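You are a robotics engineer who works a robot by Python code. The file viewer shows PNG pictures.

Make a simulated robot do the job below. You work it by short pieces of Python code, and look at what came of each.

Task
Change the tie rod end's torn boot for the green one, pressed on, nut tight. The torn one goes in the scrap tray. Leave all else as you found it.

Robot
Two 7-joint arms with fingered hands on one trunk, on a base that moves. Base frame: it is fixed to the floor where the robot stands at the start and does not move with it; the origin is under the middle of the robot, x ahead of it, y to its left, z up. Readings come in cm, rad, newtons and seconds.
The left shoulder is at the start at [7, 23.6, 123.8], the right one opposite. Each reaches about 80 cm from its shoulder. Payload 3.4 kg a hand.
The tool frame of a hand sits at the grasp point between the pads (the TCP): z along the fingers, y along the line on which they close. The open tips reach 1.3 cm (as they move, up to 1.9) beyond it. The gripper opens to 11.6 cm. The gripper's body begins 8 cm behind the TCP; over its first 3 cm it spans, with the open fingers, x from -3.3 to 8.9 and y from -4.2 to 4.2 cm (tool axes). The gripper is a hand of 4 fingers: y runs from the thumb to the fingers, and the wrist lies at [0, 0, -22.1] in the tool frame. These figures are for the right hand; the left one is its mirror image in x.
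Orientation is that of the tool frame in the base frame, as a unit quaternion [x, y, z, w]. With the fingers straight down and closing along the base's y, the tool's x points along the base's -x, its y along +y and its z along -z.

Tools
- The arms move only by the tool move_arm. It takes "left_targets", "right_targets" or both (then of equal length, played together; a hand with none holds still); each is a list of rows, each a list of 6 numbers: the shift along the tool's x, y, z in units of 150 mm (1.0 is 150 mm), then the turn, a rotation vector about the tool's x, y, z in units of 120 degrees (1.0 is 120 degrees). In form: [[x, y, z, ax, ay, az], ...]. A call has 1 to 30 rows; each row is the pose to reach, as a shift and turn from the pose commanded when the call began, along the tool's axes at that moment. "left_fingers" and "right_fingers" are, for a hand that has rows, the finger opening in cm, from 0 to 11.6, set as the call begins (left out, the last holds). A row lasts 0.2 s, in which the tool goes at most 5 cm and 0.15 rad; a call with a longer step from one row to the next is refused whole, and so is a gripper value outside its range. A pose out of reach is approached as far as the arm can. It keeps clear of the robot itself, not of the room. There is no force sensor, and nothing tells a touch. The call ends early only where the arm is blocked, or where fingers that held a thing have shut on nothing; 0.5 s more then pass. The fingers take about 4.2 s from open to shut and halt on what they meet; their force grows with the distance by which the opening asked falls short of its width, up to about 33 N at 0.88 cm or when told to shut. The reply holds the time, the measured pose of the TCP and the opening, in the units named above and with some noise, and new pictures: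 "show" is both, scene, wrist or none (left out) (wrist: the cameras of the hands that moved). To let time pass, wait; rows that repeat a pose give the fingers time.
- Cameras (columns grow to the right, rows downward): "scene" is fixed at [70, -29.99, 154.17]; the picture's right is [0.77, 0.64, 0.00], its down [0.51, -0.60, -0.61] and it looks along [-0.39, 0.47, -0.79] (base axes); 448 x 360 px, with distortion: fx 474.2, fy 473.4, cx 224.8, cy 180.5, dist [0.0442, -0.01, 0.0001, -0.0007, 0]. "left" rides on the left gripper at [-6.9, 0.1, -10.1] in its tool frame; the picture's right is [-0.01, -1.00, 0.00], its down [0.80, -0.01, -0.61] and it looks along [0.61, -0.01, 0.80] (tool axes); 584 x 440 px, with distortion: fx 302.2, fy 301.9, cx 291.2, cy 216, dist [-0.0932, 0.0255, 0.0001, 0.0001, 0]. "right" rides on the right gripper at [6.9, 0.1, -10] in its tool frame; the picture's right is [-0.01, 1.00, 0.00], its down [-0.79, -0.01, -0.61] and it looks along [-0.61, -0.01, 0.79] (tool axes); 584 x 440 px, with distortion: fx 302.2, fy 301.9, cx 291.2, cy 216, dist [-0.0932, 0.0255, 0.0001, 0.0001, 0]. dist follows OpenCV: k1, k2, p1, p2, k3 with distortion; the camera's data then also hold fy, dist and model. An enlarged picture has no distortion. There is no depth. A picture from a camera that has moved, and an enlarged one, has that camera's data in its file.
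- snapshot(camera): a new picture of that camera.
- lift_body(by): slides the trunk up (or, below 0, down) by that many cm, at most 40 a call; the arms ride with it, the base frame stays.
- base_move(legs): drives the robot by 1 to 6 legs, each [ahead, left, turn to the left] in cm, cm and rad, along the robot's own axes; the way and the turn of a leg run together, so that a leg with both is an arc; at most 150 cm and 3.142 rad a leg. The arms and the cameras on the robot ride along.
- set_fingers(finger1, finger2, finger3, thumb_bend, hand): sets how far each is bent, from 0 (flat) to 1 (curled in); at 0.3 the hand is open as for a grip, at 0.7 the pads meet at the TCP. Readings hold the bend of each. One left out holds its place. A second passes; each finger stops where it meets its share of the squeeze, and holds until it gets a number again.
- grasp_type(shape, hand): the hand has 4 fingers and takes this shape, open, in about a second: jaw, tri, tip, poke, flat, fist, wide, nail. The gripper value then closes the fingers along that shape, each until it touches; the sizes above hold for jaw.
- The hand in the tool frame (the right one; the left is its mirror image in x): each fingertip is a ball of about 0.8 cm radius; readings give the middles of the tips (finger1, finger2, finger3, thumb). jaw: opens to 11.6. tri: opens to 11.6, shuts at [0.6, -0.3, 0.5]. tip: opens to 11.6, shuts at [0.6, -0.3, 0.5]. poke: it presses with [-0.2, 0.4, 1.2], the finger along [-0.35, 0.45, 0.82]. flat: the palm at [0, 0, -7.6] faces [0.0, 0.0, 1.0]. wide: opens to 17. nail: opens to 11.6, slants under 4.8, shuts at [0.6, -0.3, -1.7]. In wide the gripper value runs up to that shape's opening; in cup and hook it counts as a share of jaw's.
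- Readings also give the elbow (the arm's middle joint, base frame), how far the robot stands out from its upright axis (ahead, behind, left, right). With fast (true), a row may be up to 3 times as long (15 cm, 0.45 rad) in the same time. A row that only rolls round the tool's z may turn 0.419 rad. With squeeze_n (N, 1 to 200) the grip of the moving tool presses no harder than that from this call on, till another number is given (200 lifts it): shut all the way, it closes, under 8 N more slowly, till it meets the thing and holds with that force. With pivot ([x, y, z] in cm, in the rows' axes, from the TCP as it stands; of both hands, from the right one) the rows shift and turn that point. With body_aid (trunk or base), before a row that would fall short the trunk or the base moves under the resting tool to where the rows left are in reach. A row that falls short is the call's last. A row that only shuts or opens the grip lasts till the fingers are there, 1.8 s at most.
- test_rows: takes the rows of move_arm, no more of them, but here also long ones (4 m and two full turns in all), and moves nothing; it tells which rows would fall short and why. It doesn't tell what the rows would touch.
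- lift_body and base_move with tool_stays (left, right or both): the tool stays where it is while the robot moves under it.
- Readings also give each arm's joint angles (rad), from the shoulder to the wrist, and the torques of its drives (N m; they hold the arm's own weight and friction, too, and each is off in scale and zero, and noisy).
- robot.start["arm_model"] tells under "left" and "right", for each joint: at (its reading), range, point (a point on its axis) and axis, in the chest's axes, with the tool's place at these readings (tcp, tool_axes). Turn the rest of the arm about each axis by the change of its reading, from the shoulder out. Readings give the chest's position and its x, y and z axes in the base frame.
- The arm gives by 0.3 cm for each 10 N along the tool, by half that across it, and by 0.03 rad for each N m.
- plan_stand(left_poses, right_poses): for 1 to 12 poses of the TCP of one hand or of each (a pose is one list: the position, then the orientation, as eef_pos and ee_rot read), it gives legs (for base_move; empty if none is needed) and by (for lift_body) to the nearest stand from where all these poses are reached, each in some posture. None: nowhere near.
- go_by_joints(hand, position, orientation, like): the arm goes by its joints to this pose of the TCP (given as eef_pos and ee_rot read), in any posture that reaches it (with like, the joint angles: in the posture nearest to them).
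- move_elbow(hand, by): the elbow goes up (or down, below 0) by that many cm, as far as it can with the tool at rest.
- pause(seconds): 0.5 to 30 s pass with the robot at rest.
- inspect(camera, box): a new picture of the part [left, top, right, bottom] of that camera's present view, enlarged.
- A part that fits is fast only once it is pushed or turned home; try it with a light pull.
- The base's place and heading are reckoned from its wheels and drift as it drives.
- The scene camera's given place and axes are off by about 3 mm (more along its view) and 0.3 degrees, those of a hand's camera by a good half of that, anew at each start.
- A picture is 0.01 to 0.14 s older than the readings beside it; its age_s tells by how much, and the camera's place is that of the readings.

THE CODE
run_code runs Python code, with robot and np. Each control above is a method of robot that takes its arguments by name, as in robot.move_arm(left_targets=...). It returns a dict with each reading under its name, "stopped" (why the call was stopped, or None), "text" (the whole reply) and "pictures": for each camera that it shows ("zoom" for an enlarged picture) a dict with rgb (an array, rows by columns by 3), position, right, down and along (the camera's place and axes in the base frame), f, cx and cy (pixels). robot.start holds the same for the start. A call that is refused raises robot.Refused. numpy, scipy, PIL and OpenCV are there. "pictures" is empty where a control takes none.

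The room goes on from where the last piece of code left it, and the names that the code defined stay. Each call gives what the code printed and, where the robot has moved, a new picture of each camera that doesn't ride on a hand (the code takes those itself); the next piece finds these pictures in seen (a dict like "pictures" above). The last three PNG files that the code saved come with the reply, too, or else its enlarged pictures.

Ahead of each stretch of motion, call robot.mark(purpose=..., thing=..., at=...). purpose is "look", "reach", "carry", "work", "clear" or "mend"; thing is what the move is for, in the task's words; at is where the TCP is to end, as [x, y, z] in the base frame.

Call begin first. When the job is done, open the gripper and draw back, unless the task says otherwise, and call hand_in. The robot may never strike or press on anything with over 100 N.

Request:
begin()

```text
The code runs in /workdir/runs/start0.
clock: 0.0
left_eef_pos: [41.29, 20.14, 110.81]
left_ee_rot: [-0.001, 1.0, -0.001, -0.001]
left_width: 11.58
left_shape: jaw
left_bend: [0.3, 0.3, 0.3, 0.3]
left_fingertips: [[-1.92, 6.59, 0.48], [1.95, 6.57, 0.46], [1.93, -6.61, 0.43], [-1.97, -6.62, 0.46]]
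left_joint angles: [1.29, 0.881, -0.946, 2.03, -1.557, 2.011, -0.475]
left_joint torques: [9.97, 0.31, 4.89, 1.39, 0.13, -0.05, -0.07]
left_elbow: [25.97, 43.12, 120.18]
right_eef_pos: [38.66, -14.34, 107.08]
right_ee_rot: [-0.001, 1.0, -0.001, -0.001]
right_width: 11.61
right_shape: jaw
right_bend: [0.3, 0.3, 0.3, 0.3]
right_fingertips: [[1.91, 6.64, 0.56], [-1.95, 6.57, 0.49], [-1.85, -6.55, 0.49], [1.85, -6.55, 0.49]]
right_joint angles: [1.164, 0.726, -0.953, 2.131, 1.478, -2.011, -0.283]
right_joint torques: [11.12, 0.65, 4.7, 1.68, -0.16, -0.2, -0.01]
right_elbow: [28.06, -39.92, 116.49]
trunk travel left (down, up): [-74.4, 19.6]
robot x, y, heading: [-0.09, -0.4, -0.004]
stands out: [50.9, 26.3, 50.7, 47.3]
chest position: [0.37, 0.06, 123.74]
chest axes: [[1.0, 0.0, -0.0027], [0.0, 1.0, -0.0002], [0.0027, 0.0002, 1.0]]
at 0 s; pictures: scene
```

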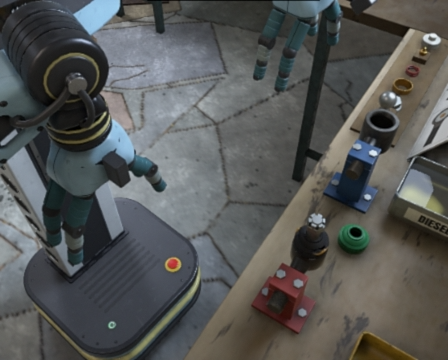

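```python
print(robot.start.keys())
print(robot.start['arm_model'])
from PIL import Image
import cv2
def save(p,name,s=1):
    im=Image.fromarray(p['rgb'])
    if s!=1: im=im.resize((int(im.width*s),int(im.height*s)),Image.LANCZOS)
    im.save(name)
r=robot.snapshot(camera='scene'); S0=r['pictures']['scene']; save(S0,'s.png',2.5)
print({k:v for k,v in S0.items() if k!='rgb'})
r=robot.snapshot(camera='left'); L0=r['pictures']['left'];save(L0,'l.png',1.5)
r=robot.snapshot(camera='right'); R0=r['pictures']['right'];save(R0,'r.png',1.5)
print({k:v for k,v in R0.items() if k!='rgb'})
```

```text
dict_keys(['stopped', 'text', 'clock', 'left_eef_pos', 'left_ee_rot', 'left_width', 'left_shape', 'left_bend', 'left_fingertips', 'left_joint angles', 'left_joint torques', 'left_elbow', 'right_eef_pos', 'right_ee_rot', 'right_width', 'right_shape', 'right_bend', 'right_fingertips', 'right_joint angles', 'right_joint torques', 'right_elbow', 'trunk travel left (down, up)', 'robot x, y, heading', 'stands out', 'chest position', 'chest axes', 'pictures', 'arm_model'])
{'left': {'at': [1.2898, 0.88191, -0.94597, 2.03052, -1.55666, 2.01044, -0.47543], 'range': [[-1.15192, 2.96706], [-0.40143, 2.56563], [-2.56563, 2.56563], [0.03491, 2.51327], [-2.86234, 2.86234], [-2.00713, 2.00713], [-3.00197, 3.00197]], 'point': [[6.67, 16.89, 0.03], [6.67, 23.58, 0.03], [11.69, 29.92, -1.4], [25.57, 43.22, -3.62], [32.12, 36.73, 0.57], [40.63, 20.12, 9.39], [40.65, 20.13, 3.89]], 'axis': [[0.0, -1.0, -0.0002], [0.2748, -0.0002, 0.9615], [-0.6112, -0.772, 0.1746], [0.2112, -0.3716, -0.904], [-0.4123, 0.8047, -0.4271], [0.8891, 0.4577, 0.004], [-0.0043, -0.0003, 1.0]], 'slides': [False, False, False, False, False, False, False], 'tcp': [40.72, 20.13, -12.75], 'tool_axes': [[-1.0, 0.0, -0.0043], [0.0, 1.0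, 0.0003], [0.0043, 0.0003, -1.0]]}, 'right': {'at': [1.16483, 0.72693, -0.95312, 2.13175, 1.47864, -2.01114, -0.28222], 'range': [[-1.15192, 2.96706], [-0.40143, 2.56563], [-2.56563, 2.56563], [0.03491, 2.51327], [-2.86234, 2.86234], [-2.00713, 2.00713], [-3.00197, 3.00197]], 'point': [[6.67, -16.94, 0.02], [6.67, -23.63, 0.02], [12.31, -29.09, -2.39], [27.55, -40.06, -7.08], [32.74, -32.3, -3.16], [37.87, -14.36, 5.66], [37.9, -14.36, 0.16]], 'axis': [[0.0, -1.0, -0.0002], [-0.3924, 0.0002, -0.9198], [0.6873, -0.6645, -0.2934], [-0.034, -0.4329, 0.9008], [0.2488, 0.8693, 0.4272], [0.9607, -0.2775, 0.0051], [0.0052, -0.0004, -1.0]], 'slides': [False, False, False, False, False, False, False], 'tcp': [37.99, -14.37, -16.49], 'tool_axes': [[-1.0, -0.001, -0.0052], [-0.001, 1.0, -0.0004], [0.0052, -0.0004, -1.0]]}}
{'position': array([ 70.  , -29.99, 154.17]), 'right': array([0.7652, 0.6438, 0.    ]), 'down': array([ 0.5084, -0.6044, -0.6134]), 'along': array([-0.3949,  0.4694, -0.7898]), 'f': 474.2, 'cx': 224.8, 'cy': 180.5, 'fy': 473.4, 'dist': array([ 0.0442, -0.01  ,  0.0001, -0.0007,  0.    ]), 'model': 'radial', 'age_s': 0.025}
{'position': array([ 31.69, -14.22, 117.2 ]), 'right': array([ 0.007 ,  1.    , -0.0013]), 'down': array([ 0.7956, -0.0047,  0.6058]), 'along': array([ 0.6058, -0.0052, -0.7956]), 'f': 302.2, 'cx': 291.2, 'cy': 216.0, 'fy': 301.9, 'dist': array([-0.0932,  0.0255,  0.0001,  0.0001,  0.    ]), 'model': 'radial', 'age_s': 0.021}
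at 0 s; pictures: s.png, l.png, r.png
```

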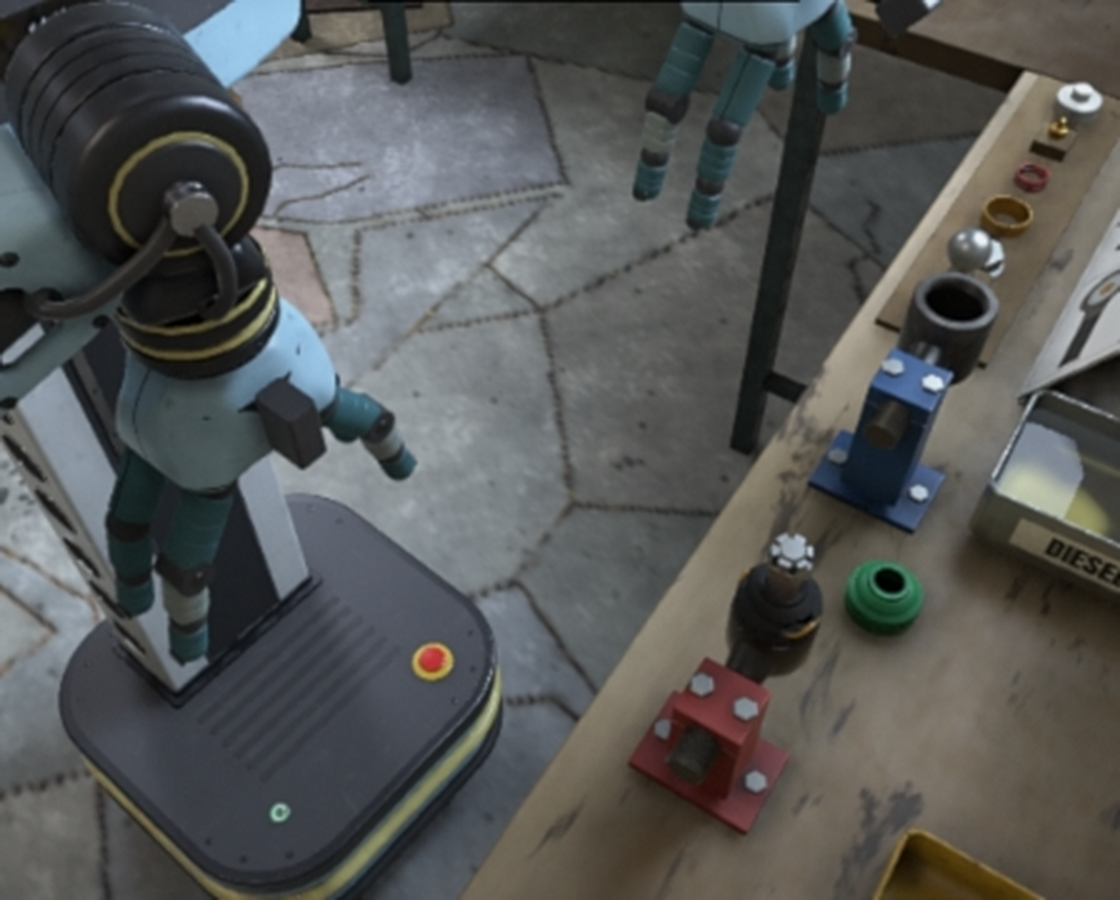

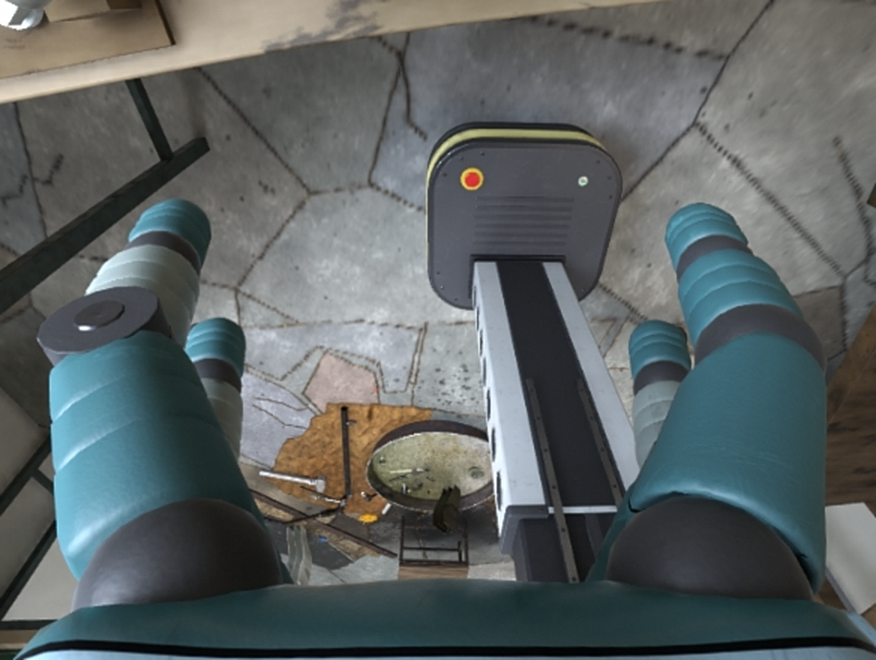

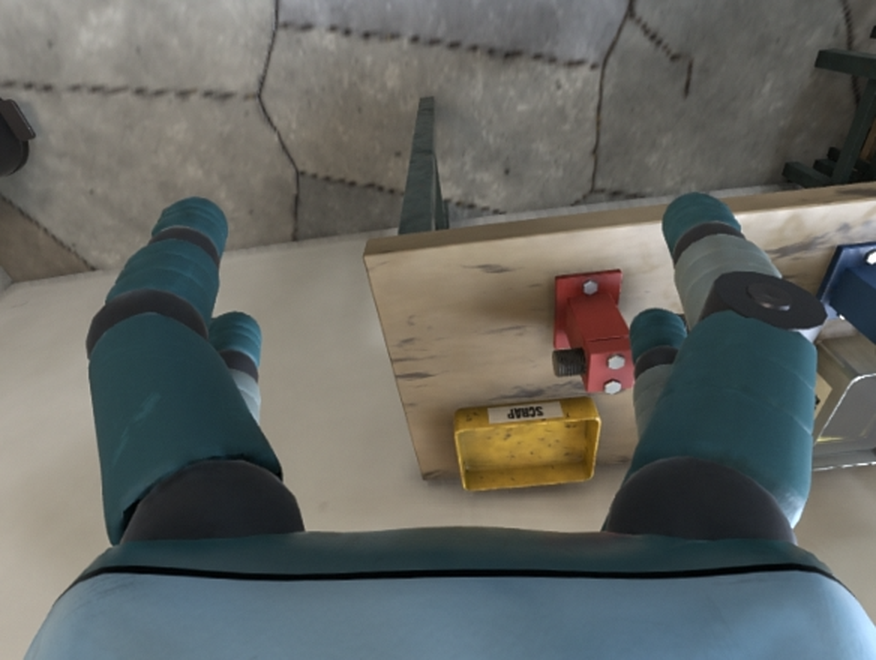

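```python
def insp(cam,box,name=None):
    r=robot.inspect(camera=cam,box=box); p=r['pictures']['zoom']
    if name: save(p,name)
    return p
Z1=insp('scene',[280,200,380,280],'z1.png')
print({k:v for k,v in Z1.items() if k!='rgb'},Z1['rgb'].shape)
Z2=insp('scene',[285,205,345,275],'z2.png')
Z3=insp('scene',[330,20,448,170],'z3.png')
```

```text
{'position': array([ 70.  , -29.99, 154.17]), 'right': array([0.7652, 0.6438, 0.    ]), 'down': array([ 0.5084, -0.6044, -0.6134]), 'along': array([-0.3949,  0.4694, -0.7898]), 'f': 2125.1, 'cx': -245.9, 'cy': -87.4, 'age_s': 0.025} (358, 448, 3)
at 0 s; pictures: z1.png, z2.png, z3.png
```

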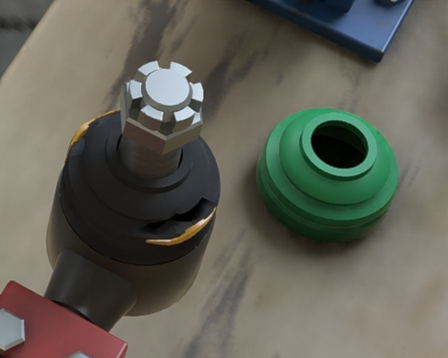

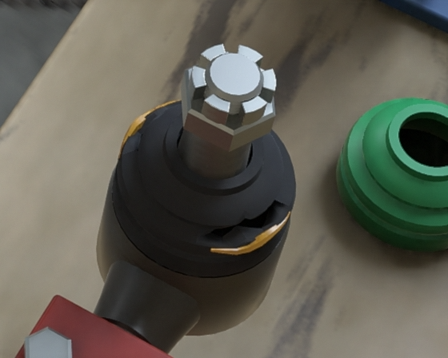

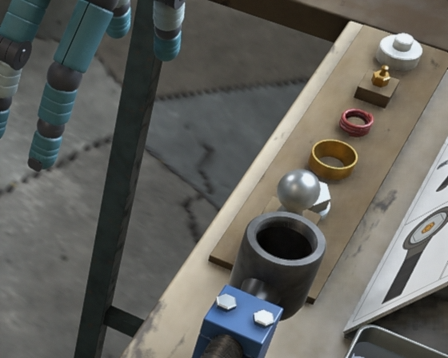

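```python
Z4=insp('right',[350,160,450,280],'z1.png')
print({k:v for k,v in Z4.items() if k!='rgb'},Z4['rgb'].shape)
Z5=insp('scene',[240,250,330,340],'z2.png')
print({k:v for k,v in Z5.items() if k!='rgb'},Z5['rgb'].shape)
Z6=insp('right',[290,250,410,340],'z3.png')
print({k:v for k,v in Z6.items() if k!='rgb'},Z6['rgb'].shape)
save(Z4,'z1.png',2);save(Z5,'z2.png',2);save(Z6,'z3.png',2)
```

```text
{'position': array([ 31.69, -14.22, 117.2 ]), 'right': array([ 0.007 ,  1.    , -0.0013]), 'down': array([ 0.7956, -0.0047,  0.6058]), 'along': array([ 0.6058, -0.0052, -0.7956]), 'f': 1082.5, 'cx': -106.5, 'cy': 206.4, 'age_s': 0.021} (443, 584, 3)
{'position': array([ 70.  , -29.99, 154.17]), 'right': array([0.7652, 0.6438, 0.    ]), 'down': array([ 0.5084, -0.6044, -0.6134]), 'along': array([-0.3949,  0.4694, -0.7898]), 'f': 1897.0, 'cx': -16.3, 'cy': -277.7, 'age_s': 0.025} (358, 448, 3)
{'position': array([ 31.69, -14.22, 117.2 ]), 'right': array([ 0.007 ,  1.    , -0.0013]), 'down': array([ 0.7956, -0.0047,  0.6058]), 'along': array([ 0.6058, -0.0052, -0.7956]), 'f': 1428.5, 'cx': 5.8, 'cy': -161.1, 'age_s': 0.021} (443, 584, 3)
at 0 s; pictures: z1.png, z2.png, z3.png
```

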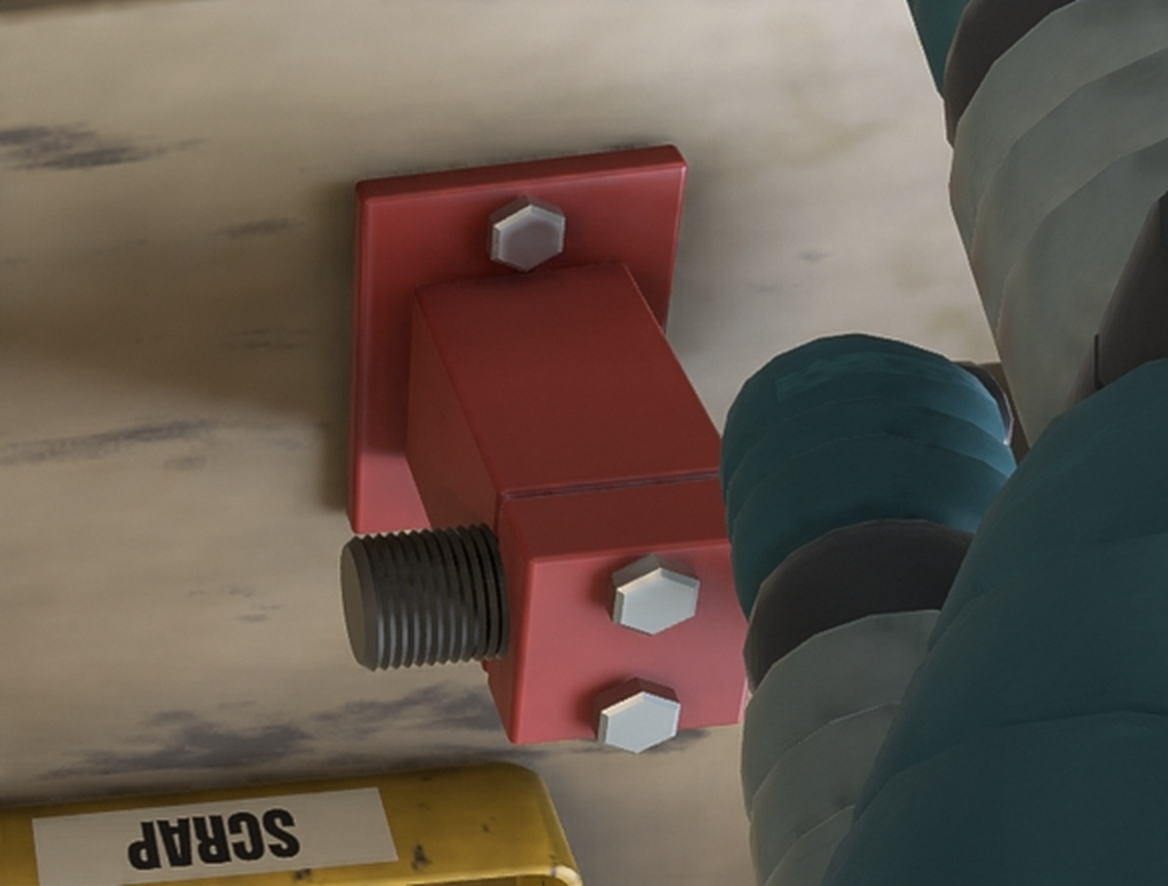

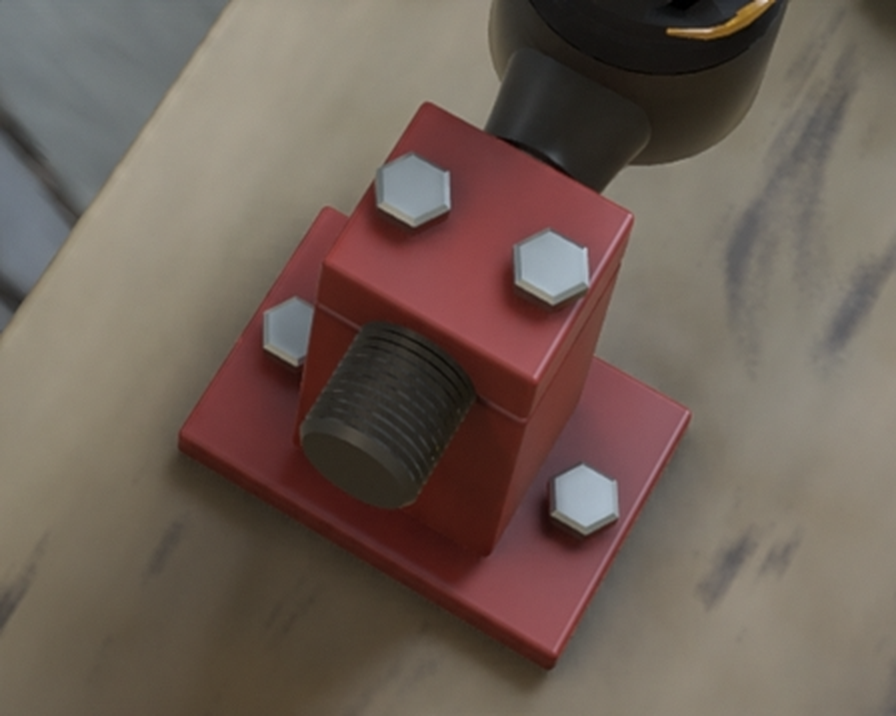

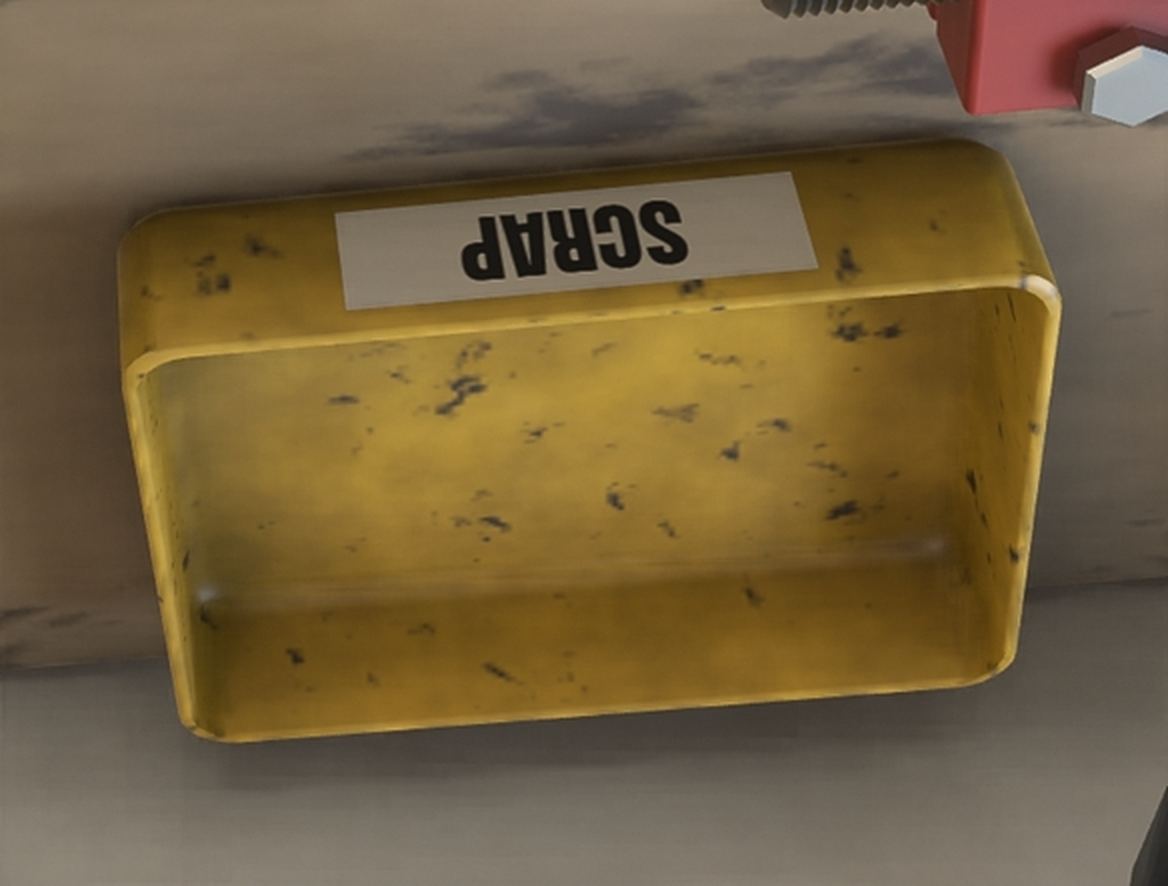

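```python
np.set_printoptions(precision=3,suppress=True)
def ray(p,u,v,s=1):
    # s: the scale of saved image
    u=(u+0.5)/s-0.5; v=(v+0.5)/s-0.5
    if 'dist' in p:
        K=np.array([[p['f'],0,p['cx']],[0,p.get('fy',p['f']),p['cy']],[0,0,1]])
        x,y=cv2.undistortPoints(np.array([[[u,v]]],float),K,np.array(p['dist']))[0,0]
    else:
        x=(u-p['cx'])/p['f']; y=(v-p['cy'])/p['f']
    d=x*p['right']+y*p['down']+p['along']
    return np.array(p['position'],float),d/np.linalg.norm(d)
def tri(*rays):
    A=np.zeros((3,3));b=np.zeros(3)
    for o,d in rays:
        M=np.eye(3)-np.outer(d,d);A+=M;b+=M@o
    X=np.linalg.solve(A,b)
    return X,[round(float(np.linalg.norm(np.cross(X-o,d))),3) for o,d in rays]
def onz(r,z):
    o,d=r; return o+d*(z-o[2])/d[2]
def proj(p,X,s=1):
    X=np.atleast_2d(X)-p['position']
    x=X@p['right']/(X@p['along']);y=X@p['down']/(X@p['along'])
    if 'dist' in p:
        k1,k2,p1,p2,k3=p['dist'];r2=x*x+y*y;c=1+k1*r2+k2*r2*r2+k3*r2**3
        x,y=x*c+2*p1*x*y+p2*(r2+2*x*x),y*c+p1*(r2+2*y*y)+2*p2*x*y
    u=p['f']*x+p['cx'];v=p.get('fy',p['f'])*y+p['cy']
    return np.stack([(u+.5)*s-.5,(v+.5)*s-.5],1)
for n,a,b in [('bolt near top',(657,604),(412,189)),('bolt far top',(639,723),(551,266)),('bolt near base',(528,239),(296,331)),
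 ('top corner -x -y',(530,560),(324,262)),('top corner +x -y',(513,742),(535,382)),('base corner -x-y top',(360,196),(180,436)),('base -x +y top',(686,163),(328,207)),('base +x -y top',(354,531),(553,657))]:
    print(n,*tri(ray(Z4,*a,2),ray(Z5,*b,2)))
print('bottom corner',*tri(ray(Z4,357,183,2),ray(Z5,180,449,2)))
```

```text
bolt near top [55.693 -0.28  90.904] [0.071, 0.071]
bolt far top [58.508  0.111 90.84 ] [0.056, 0.056]
bolt near base [53.905 -0.508 82.685] [0.06, 0.06]
top corner -x -y [55.21  -2.276 90.363] [0.046, 0.046]
top corner +x -y [59.486 -1.706 90.336] [0.042, 0.042]
base corner -x-y top [53.346 -3.582 82.038] [0.019, 0.019]
base -x +y top [52.615  2.354 82.107] [0.046, 0.046]
base +x -y top [61.628 -2.476 82.088] [0.044, 0.044]
bottom corner [53.387 -3.554 81.481] [0.057, 0.057]
at 0 s; pictures: none, as the robot has not moved
```

```python
Z2=insp('scene',[280,208,345,272]); save(Z2,'z2.png',3)
Z7=insp('scene',[325,210,385,270]); save(Z7,'z3.png',3)
print({k:v for k,v in Z2.items() if k!='rgb'})
```

```text
{'position': array([ 70.  , -29.99, 154.17]), 'right': array([0.765, 0.644, 0.   ]), 'down': array([ 0.508, -0.604, -0.613]), 'along': array([-0.395,  0.469, -0.79 ]), 'f': 2657.8, 'cx': -266.6, 'cy': -154.2, 'age_s': 0.025}
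at 0 s; pictures: z2.png, z3.png
```

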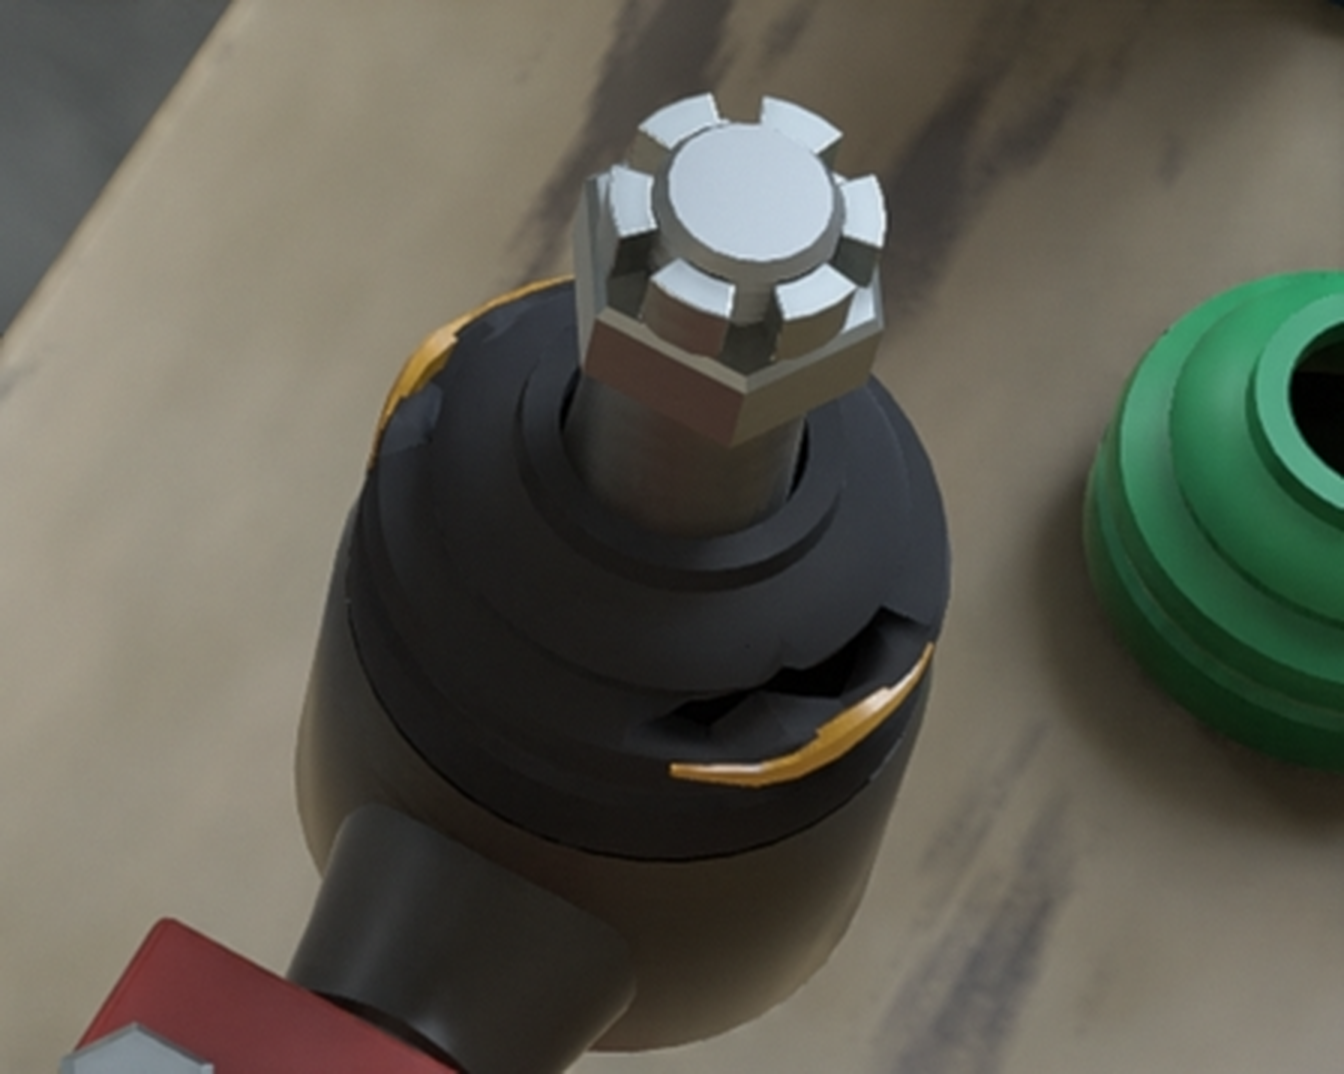

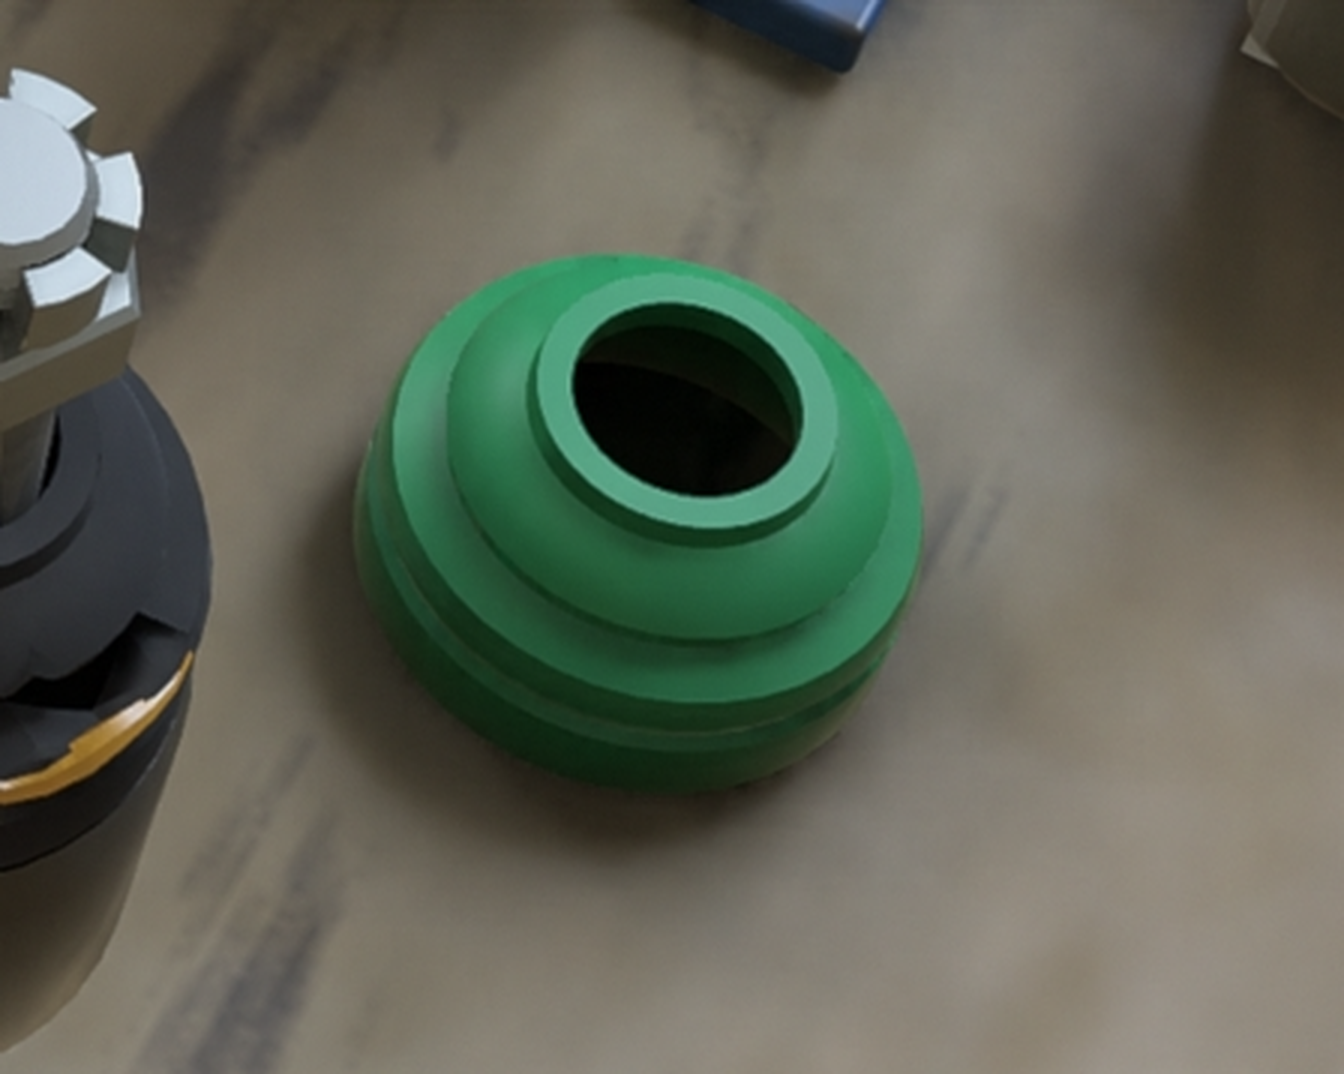

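```python
from scipy.optimize import least_squares
def fitc(p,pts,z,s):
    P=np.array([onz(ray(p,u,v,s),z)[:2] for u,v in pts])
    f=lambda q:np.linalg.norm(P-q[:2],axis=1)-q[2]
    q=least_squares(f,[*P.mean(0),1.]).x
    return q,np.abs(f(q)).max()
ZB=81.42
gb=[(353,520),(375,606),(440,700),(540,765),(660,793),(760,778),(840,725)]
print('green bottom',fitc(Z7,gb,ZB,3))
gh=[(573,385),(600,325),(670,302),(760,333),(803,412),(775,475),(705,496),(620,465)]
go=[(537,380),(570,305),(660,272),(780,312),(838,415),(800,498),(710,528),(600,488)]
for z in [83.5,84,84.2,84.5]: print(z,fitc(Z7,gh,z,3),fitc(Z7,go,z,3))
g2=[(393,430),(420,545),(500,640),(600,688),(700,702),(820,672),(900,590),(922,520)]
for z in [82.5,82.8,83,83.2]: print('g2',z,fitc(Z7,g2,z,3))
g1=[(368,490),(400,590),(480,680),(570,730),(680,749),(790,728)]
for z in [82.2,82.4,82.6]: print('g1',z,fitc(Z7,g1,z,3))
n=np.array([.9914,.131,0]); c0=np.array([57.1,-0.085,0])
o,d=ray(Z2,751,192,3); t=((c0-o)@n)/(d@n); print('stud top',o+t*d)
bb=[(348,600),(375,690),(440,775),(540,838),(660,860),(770,845),(870,780)]
for z in [89,89.5,90,90.5,91]: 
    q=fitc(Z2,bb,z,3);print('black bottom',z,q,(np.r_[q[0][:2],0]-c0)@n)
for z in [94,95,96,97]: print(onz((o,d),z))
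```

```text
green bottom (array([59.506, 17.361,  2.62 ]), np.float64(0.02363007297326858))
83.5 (array([59.368, 17.954,  1.101]), np.float64(0.008305995829521517)) (array([59.363, 17.949,  1.442]), np.float64(0.015637020994090367))
84 (array([59.444, 17.615,  1.093]), np.float64(0.00824722976131187)) (array([59.438, 17.61 ,  1.432]), np.float64(0.015526386916451695))
84.2 (array([59.474, 17.479,  1.09 ]), np.float64(0.008223723330432087)) (array([59.468, 17.474,  1.428]), np.float64(0.015482133280658505))
84.5 (array([59.519, 17.276,  1.085]), np.float64(0.008188463689570602)) (array([59.513, 17.27 ,  1.422]), np.float64(0.015415752832581786))
g2 82.5 (array([59.41 , 17.653,  2.543]), np.float64(0.035240377214480034))
g2 82.8 (array([59.454, 17.453,  2.533]), np.float64(0.035092866196855255))
g2 83 (array([59.484, 17.32 ,  2.526]), np.float64(0.03499452555034166))
g2 83.2 (array([59.513, 17.187,  2.519]), np.float64(0.03489618488047652))
g1 82.2 (array([59.477, 17.361,  2.611]), np.float64(0.011514384648720899))
g1 82.4 (array([59.506, 17.23 ,  2.604]), np.float64(0.011482386933705069))
g1 82.6 (array([59.535, 17.098,  2.596]), np.float64(0.011450389196624666))
stud top [56.187  6.822 97.426]
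black bottom 89 (array([55.861,  7.706,  2.69 ]), np.float64(0.014980493575472487)) -0.20785130761503054
black bottom 89.5 (array([55.969,  7.417,  2.669]), np.float64(0.014865559608189916)) -0.13819229037371886
black bottom 90 (array([56.078,  7.127,  2.649]), np.float64(0.014750625671909656)) -0.06853327311199282
black bottom 90.5 (array([56.186,  6.838,  2.628]), np.float64(0.014635691685902952)) 0.0011257441232189768
black bottom 91 (array([56.295,  6.549,  2.608]), np.float64(0.014520757724999278)) 0.07078476137543177
[55.353  9.044 94.   ]
[55.597  8.396 95.   ]
[55.84   7.747 96.   ]
[56.084  7.098 97.   ]
at 0 s; pictures: none, as the robot has not moved
```

```python
from scipy.spatial.transform import Rotation as Rot
ST=np.array([56.19,6.83])
for z in [96.3,96.5,96.7]:
    P=np.array([onz(ray(Z2,u,v,3),z) for u,v in [(587,181),(597,320),(743,393),(882,329)]]); print(z,P[:,:2]-ST,np.linalg.norm(P[:,:2]-ST,axis=1),np.degrees(np.arctan2(*(P[:,:2]-ST).T[::-1])))
for z in [95.5,95.7,95.9]:
    P=np.array([onz(ray(Z2,u,v,3),z) for u,v in [(574,235),(584,370),(731,446),(866,381)]]); print(z,np.linalg.norm(P[:,:2]-ST,axis=1),np.degrees(np.arctan2(*(P[:,:2]-ST).T[::-1])))
print('tray bottom front',onz(ray(Z6,165,210,2),ZB),onz(ray(Z6,960,138,2),ZB))
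print('tray bottom inner back',onz(ray(Z6,205,597,2),ZB+.3),onz(ray(Z6,940,545,2),ZB+.3))
for z in [84.5,85,85.5]:
    print(z,[onz(ray(Z6,u,v,2),z) for u,v in [(125,360),(1060,275),(1012,678),(190,742)]])
print('edge',[onz(ray(R0,u,v,1.5),ZB) for u,v in [(364,256),(660,222),(870,196),(423,480)]])
print('edge',[onz(ray(S0,u,v,2.5),ZB) for u,v in [(463,898),(700,545),(1022,73)]])
print('leg foot',onz(ray(R0,427,98,1.5),0),onz(ray(S0,742,450,2.5),0))
print('base front',[onz(ray(S0,u,v,2.5),25) for u,v in [(497,660),(300,885)]])
print('blue',[onz(ray(S0,u,v,2.5),90.9) for u,v in [(893,367),(933,382),(955,298)]], [onz(ray(S0,u,v,2.5),82) for u,v in [(809,482),(913,527),(944,474)]])
print('diesel',[onz(ray(S0,u,v,2.5),ZB) for u,v in [(975,535),(1118,597)]])
q=[0,1,0,0]
print(robot.plan_stand(left_poses=[[56.2,6.8,97,*q],[56.2,6.8,103,*q]],right_poses=[[56.2,6.8,91.5,*q],[56.2,6.8,102,*q],[59.5,17.4,83,*q],[59.5,17.4,102,*q],[75,-5,85,*q],[75,-5,95,*q]]))
```

```text
96.3 [[-1.425 -0.095]
 [-0.564 -1.22 ]
 [ 0.793 -1.03 ]
 [ 1.347  0.27 ]] [1.428 1.344 1.3   1.374] [-176.17  -114.816  -52.423   11.344]
96.5 [[-1.372 -0.222]
 [-0.514 -1.343]
 [ 0.838 -1.154]
 [ 1.391  0.142]] [1.39  1.438 1.426 1.398] [-170.797 -110.959  -54.021    5.837]
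96.7 [[-1.319 -0.349]
 [-0.465 -1.466]
 [ 0.883 -1.278]
 [ 1.434  0.014]] [1.365 1.538 1.553 1.434] [-165.174 -107.589  -55.359    0.558]
95.5 [1.412 1.347 1.335 1.379] [-174.766 -114.75   -51.705   10.351]
95.7 [1.378 1.439 1.459 1.404] [-169.382 -110.954  -53.309    4.96 ]
95.9 [1.357 1.538 1.584 1.441] [-163.778 -107.63   -54.661   -0.197]
tray bottom front [ 71.206 -11.734  81.42 ] [69.395  2.469 81.42 ]
tray bottom inner back [ 82.594 -10.63   81.72 ] [80.915  4.217 81.72 ]
84.5 [array([ 71.663, -12.553,  84.5  ]), array([69.517,  3.391, 84.5  ]), array([81.329,  4.991, 84.5  ]), array([ 83.45 , -11.047,  84.5  ])]
85 [array([ 71.051, -12.578,  85.   ]), array([68.939,  3.122, 85.   ]), array([80.57 ,  4.697, 85.   ]), array([ 82.659, -11.096,  85.   ])]
85.5 [array([ 70.44 , -12.604,  85.5  ]), array([68.36 ,  2.853, 85.5  ]), array([79.811,  4.403, 85.5  ]), array([ 81.867, -11.144,  85.5  ])]
edge [array([ 51.219, -20.931,  81.42 ]), array([47.916,  4.915, 81.42 ]), array([45.158, 23.192, 81.42 ]), array([ 85.657, -16.556,  81.42 ])]
edge [array([ 50.844, -16.478,  81.42 ]), array([46.868, 13.109, 81.42 ]), array([37.924, 81.009, 81.42 ])]
leg foot [ 52.777 -16.925   0.   ] [15.245 80.971  0.   ]
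base front [array([19.905, 17.179, 25.   ]), array([ 21.705, -16.139,  25.   ])]
blue [array([51.443, 28.667, 90.9  ]), array([54.322, 29.225, 90.9  ]), array([51.41 , 37.675, 90.9  ])] [array([49.986, 22.672, 82.   ]), array([58.025, 24.087, 82.   ]), array([57.358, 29.868, 82.   ])]
diesel [array([61.738, 26.811, 81.42 ]), array([71.863, 28.509, 81.42 ])]
{'stopped': None, 'text': 'legs: [[30.0, 7.5, 0.0]]\nby: 0.0', 'legs': [[30.0, 7.5, 0.0]], 'by': 0.0, 'pictures': {}}
at 0 s; pictures: scene
```

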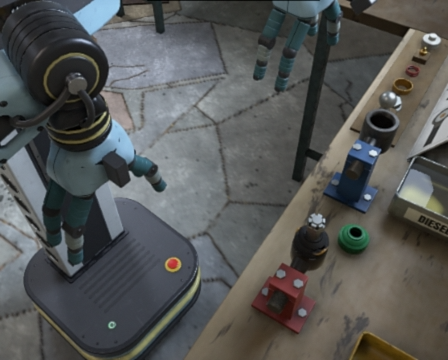

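```python
AM=robot.start['arm_model']
def fk(h,q):
    m=AM[h];R=np.eye(3);t=np.zeros(3);pts=[]
    for i in range(7):
        p=np.array(m['point'][i]);a=np.array(m['axis'][i]);a=a/np.linalg.norm(a)
        pts.append(R@p+t)
        Ri=Rot.from_rotvec(a*(q[i]-m['at'][i])).as_matrix()
        t=R@(p-Ri@p)+t;R=R@Ri
    return R@np.array(m['tcp'])+t,R@np.array(m['tool_axes']).T,np.array(pts)
def Rdown(yaw): return Rot.from_euler('z',yaw,degrees=True).as_matrix()@np.diag([-1.,1,-1])
def ik(h,P,R,chest,q0=None,head=0):
    m=AM[h];lo,hi=np.array(m['range']).T
    q0=np.clip(np.array(m['at'] if q0 is None else q0),lo+1e-3,hi-1e-3)
    C=Rot.from_euler('z',head).as_matrix()
    Pl=C.T@(np.array(P)-chest);Rl=C.T@R
    def f(q):
        p,r,_=fk(h,q);return np.r_[p-Pl,20*Rot.from_matrix(r@Rl.T).as_rotvec(),0.05*(q-q0)]
    s=least_squares(f,q0,bounds=(lo,hi));return s.x,np.linalg.norm(s.fun[:6]),C@fk(h,s.x)[2][3]+chest
for ch in [(18,6,123.7),(22,7,123.7),(22,7,128)]:
    print(ch)
    for h,P in [('left',(56.2,6.8,96.5)),('left',(56.2,6.8,103)),('left',(56,35,106)),('right',(56.2,6.8,91.5)),('right',(56.2,6.8,101)),('right',(59.5,17.4,83)),('right',(59.5,17.4,101)),('right',(76,-4,84)),('right',(76,-4,95))]:
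        print(h,P,*ik(h,P,Rdown(0),np.array(ch)))
```

```text
(18, 6, 123.7)
left (56.2, 6.8, 96.5) [ 1.127  0.334 -1.297  1.857 -1.944  1.791 -0.147] 0.00012151026675391141 [ 49.191  35.933 113.024]
left (56.2, 6.8, 103) [ 1.248  0.311 -1.219  1.871 -1.801  1.891 -0.102] 0.00011774021749017512 [ 50.477  35.381 116.208]
left (56, 35, 106) [ 1.136  1.29  -0.953  2.171 -1.554  1.802 -0.725] 0.00014076925008617863 [ 34.283  55.215 121.139]
right (56.2, 6.8, 91.5) [ 1.017  0.275 -1.33   1.765  1.061 -1.733 -0.188] 0.00011727501428729595 [ 48.102 -22.377 110.128]
right (56.2, 6.8, 101) [ 1.171  0.246 -1.209  1.826  1.244 -1.902 -0.117] 0.00011020613592044167 [ 50.128 -21.682 114.138]
right (59.5, 17.4, 83) [ 0.996 -0.175 -1.455  1.054  0.976 -1.474 -0.346] 0.0004501134936143492 [ 47.086 -10.07  109.694]
right (59.5, 17.4, 101) [ 1.281 -0.141 -1.27   1.302  1.196 -1.81  -0.216] 0.0003093254983678787 [ 50.517 -11.073 116.991]
right (76, -4, 84) [ 1.13   0.124 -1.288  0.733  1.116 -1.392 -0.983] 0.0009403668484221974 [ 49.896 -18.288 112.785]
right (76, -4, 95) [ 1.263  0.234 -1.221  0.991  1.172 -1.63  -0.879] 0.0005438900227774783 [ 50.939 -21.351 116.482]
(22, 7, 123.7)
left (56.2, 6.8, 96.5) [ 1.098  0.315 -1.32   1.971 -1.955  1.82  -0.02 ] 0.00014069800884402713 [ 52.946  36.421 112.206]
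left (56.2, 6.8, 103) [ 1.228  0.286 -1.234  1.986 -1.788  1.91   0.036] 0.00013537022579844117 [ 54.443  35.711 115.627]
left (56, 35, 106) [ 1.148  1.395 -0.967  2.336 -1.491  1.756 -0.644] 0.00018900438402372796 [ 35.821  57.097 122.323]
right (56.2, 6.8, 91.5) [ 0.969  0.333 -1.346  1.936  1.04  -1.767 -0.087] 0.00011151468111448014 [ 51.137 -22.924 109.161]
right (56.2, 6.8, 101) [ 1.13   0.29  -1.211  1.997  1.26  -1.934  0.002] 9.925102966870399e-05 [ 53.524 -21.884 113.183]
right (59.5, 17.4, 83) [ 0.944 -0.078 -1.477  1.294  0.935 -1.528 -0.215] 0.0002830891999578117 [ 50.785 -11.659 108.146]
right (59.5, 17.4, 101) [ 1.233 -0.08  -1.276  1.514  1.204 -1.855 -0.08 ] 0.0002149663113458367 [ 54.487 -11.711 115.62 ]
right (76, -4, 84) [ 1.051  0.32  -1.285  1.114  1.085 -1.449 -0.818] 0.00038323667886841343 [ 52.391 -22.628 111.164]
right (76, -4, 95) [ 1.19   0.387 -1.2    1.301  1.173 -1.68  -0.745] 0.0002827669752906291 [ 53.527 -24.486 114.96 ]
(22, 7, 128)
left (56.2, 6.8, 96.5) [ 1.022  0.327 -1.374  1.933 -2.056  1.749 -0.06 ] 0.00014933366434139315 [ 51.862  36.702 114.581]
left (56.2, 6.8, 103) [ 1.14   0.306 -1.291  1.982 -1.9    1.853 -0.   ] 0.00013773943293266482 [ 53.48   36.211 117.591]
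left (56, 35, 106) [ 1.075  1.416 -1.056  2.349 -1.604  1.641 -0.658] 0.00021210756484991023 [ 35.227  57.218 126.115]
right (56.2, 6.8, 91.5) [ 0.906  0.337 -1.399  1.872  0.956 -1.681 -0.126] 0.00012434957469203238 [ 50.067 -23.013 111.965]
right (56.2, 6.8, 101) [ 1.053  0.314 -1.273  1.983  1.156 -1.863 -0.038] 0.00010115437467733991 [ 52.458 -22.475 115.517]
right (59.5, 17.4, 83) [ 0.885 -0.109 -1.513  1.17   0.892 -1.43  -0.262] 0.0003467578152606267 [ 49.624 -10.802 111.188]
right (59.5, 17.4, 101) [ 1.157 -0.065 -1.33   1.5    1.132 -1.788 -0.105] 0.00021494386547955352 [ 53.797 -12.067 117.814]
right (76, -4, 84) [ 1.006  0.262 -1.314  0.979  1.065 -1.349 -0.868] 0.0004987624699850956 [ 52.021 -21.033 114.174]
right (76, -4, 95) [ 1.131  0.373 -1.234  1.25   1.135 -1.593 -0.767] 0.0003032585370617969 [ 53.051 -24.063 117.692]
at 0 s; pictures: none, as the robot has not moved
```

```python
Z8=insp('scene',[360,60,448,250]); save(Z8,'z1.png',2.5)
Z9=insp('right',[470,100,584,340]); save(Z9,'z2.png',2)
Z10=insp('left',[0,0,200,110]); save(Z10,'z3.png',1.5)
```

```text
at 0 s; pictures: z1.png, z2.png, z3.png
```

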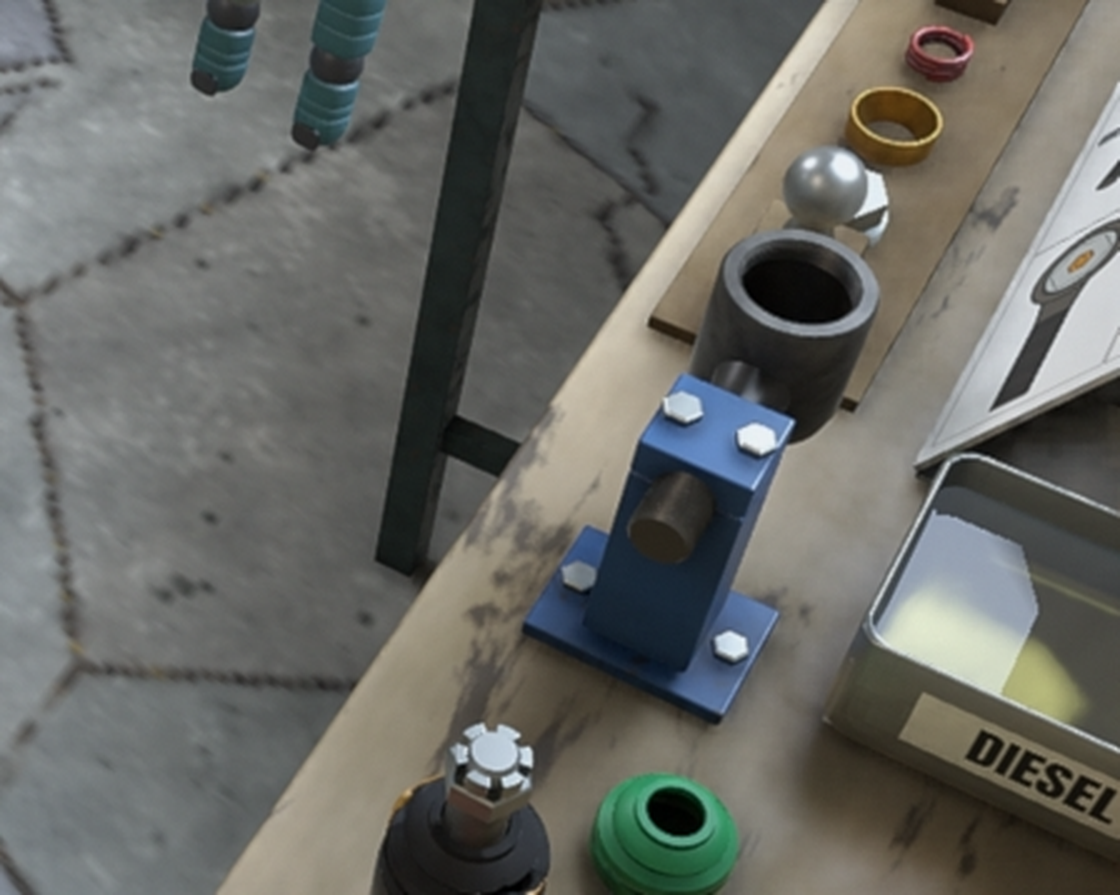

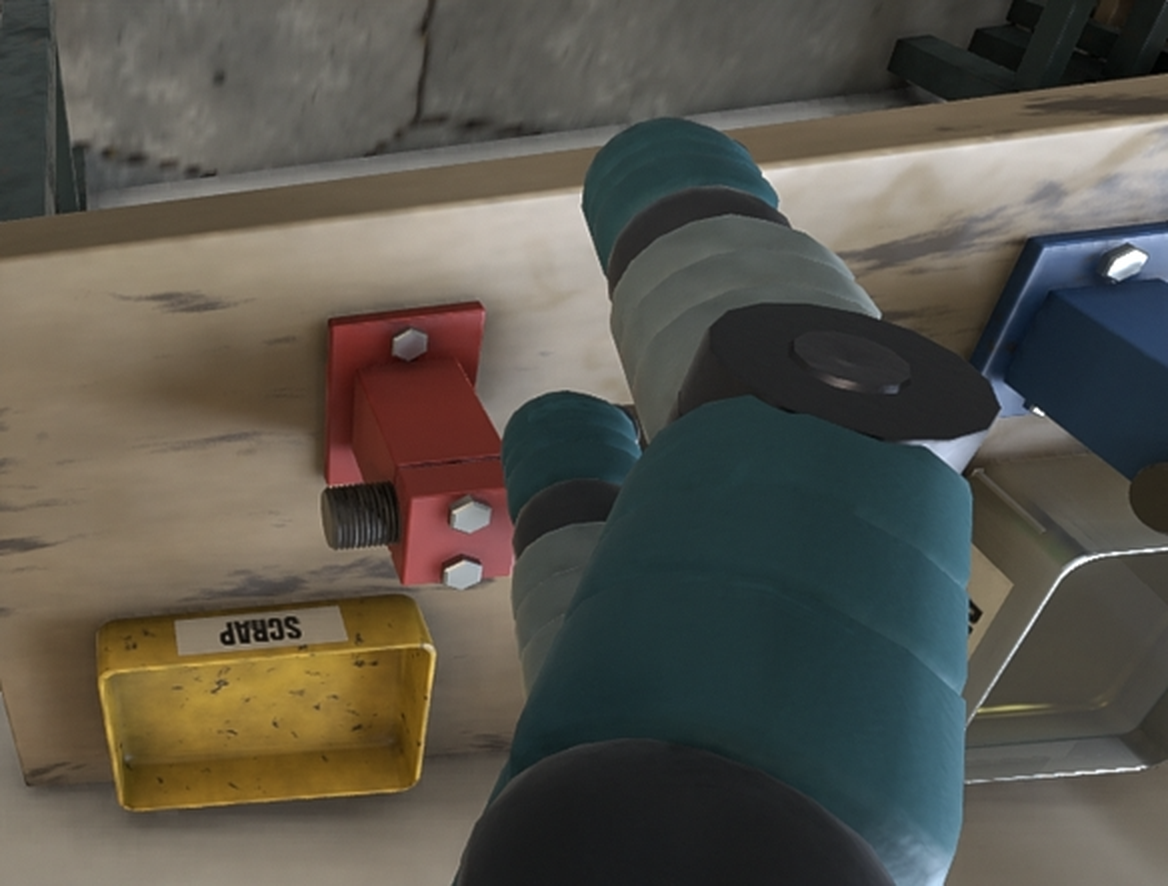

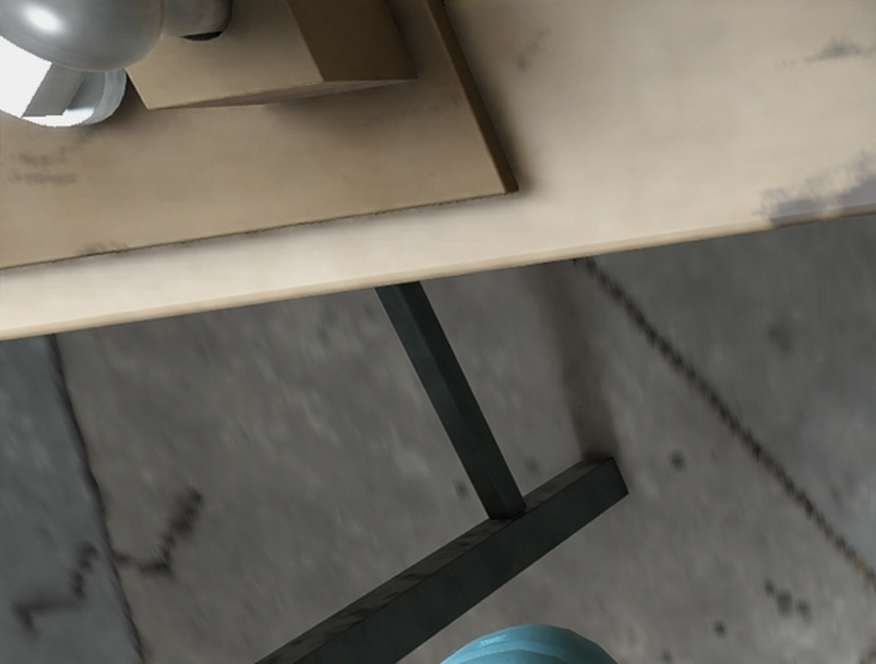

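```python
def show(r,h=None):
    for hh in ([h] if h else ['left','right']):
        R=Rot.from_quat(r[hh+'_ee_rot']).as_matrix()
        print(hh,'pos',r[hh+'_eef_pos'],'yaw %.1f'%np.degrees(np.arctan2(-R[0,1],R[1,1])),'z',R[:,2],'w',r[hh+'_width'],r[hh+'_shape'],r[hh+'_bend'])
        print('  tips',r[hh+'_fingertips']);print('  q',r[hh+'_joint angles'],'tau',r[hh+'_joint torques'],'elbow',r[hh+'_elbow'])
    print('stopped',r['stopped'],'t',r['clock'],'base',r['robot x, y, heading'],'chest',r['chest position'])
robot.mark(purpose='reach',thing='nut of the tie rod end',at=[61.3,27.1,110.8])
r=robot.base_move(legs=[[20,7,0]]);show(r)
L1=robot.snapshot(camera='left')['pictures']['left'];save(L1,'l.png',1.5)
R1=robot.snapshot(camera='right')['pictures']['right'];save(R1,'r.png',1.5)
```

```text
left pos [61.29, 27.01, 110.85] yaw -0.2 z [ 0.     0.002 -1.   ] w 11.58 jaw [0.3, 0.3, 0.3, 0.3]
  tips [[-1.92, 6.59, 0.48], [1.95, 6.57, 0.46], [1.93, -6.61, 0.43], [-1.97, -6.62, 0.46]]
  q [1.29, 0.881, -0.946, 2.03, -1.555, 2.011, -0.475] tau [9.72, 0.08, 4.6, 1.08, 0.01, -0.08, -0.11] elbow [46.24, 50.14, 119.99]
right pos [58.46, -7.45, 106.83] yaw -0.2 z [-0.002 -0.002 -1.   ] w 11.61 jaw [0.3, 0.3, 0.3, 0.3]
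  tips [[1.91, 6.64, 0.56], [-1.95, 6.57, 0.49], [-1.85, -6.55, 0.49], [1.85, -6.55, 0.49]]
  q [1.164, 0.728, -0.953, 2.131, 1.478, -2.011, -0.283] tau [11.14, 1.0, 4.51, 1.35, -0.24, -0.13, -0.08] elbow [47.63, -32.85, 116.36]
stopped None t 2.6 base [20.07, 7.12, -0.002] chest [20.27, 7.0, 123.75]
at 3 s; pictures: scene, l.png, r.png
```

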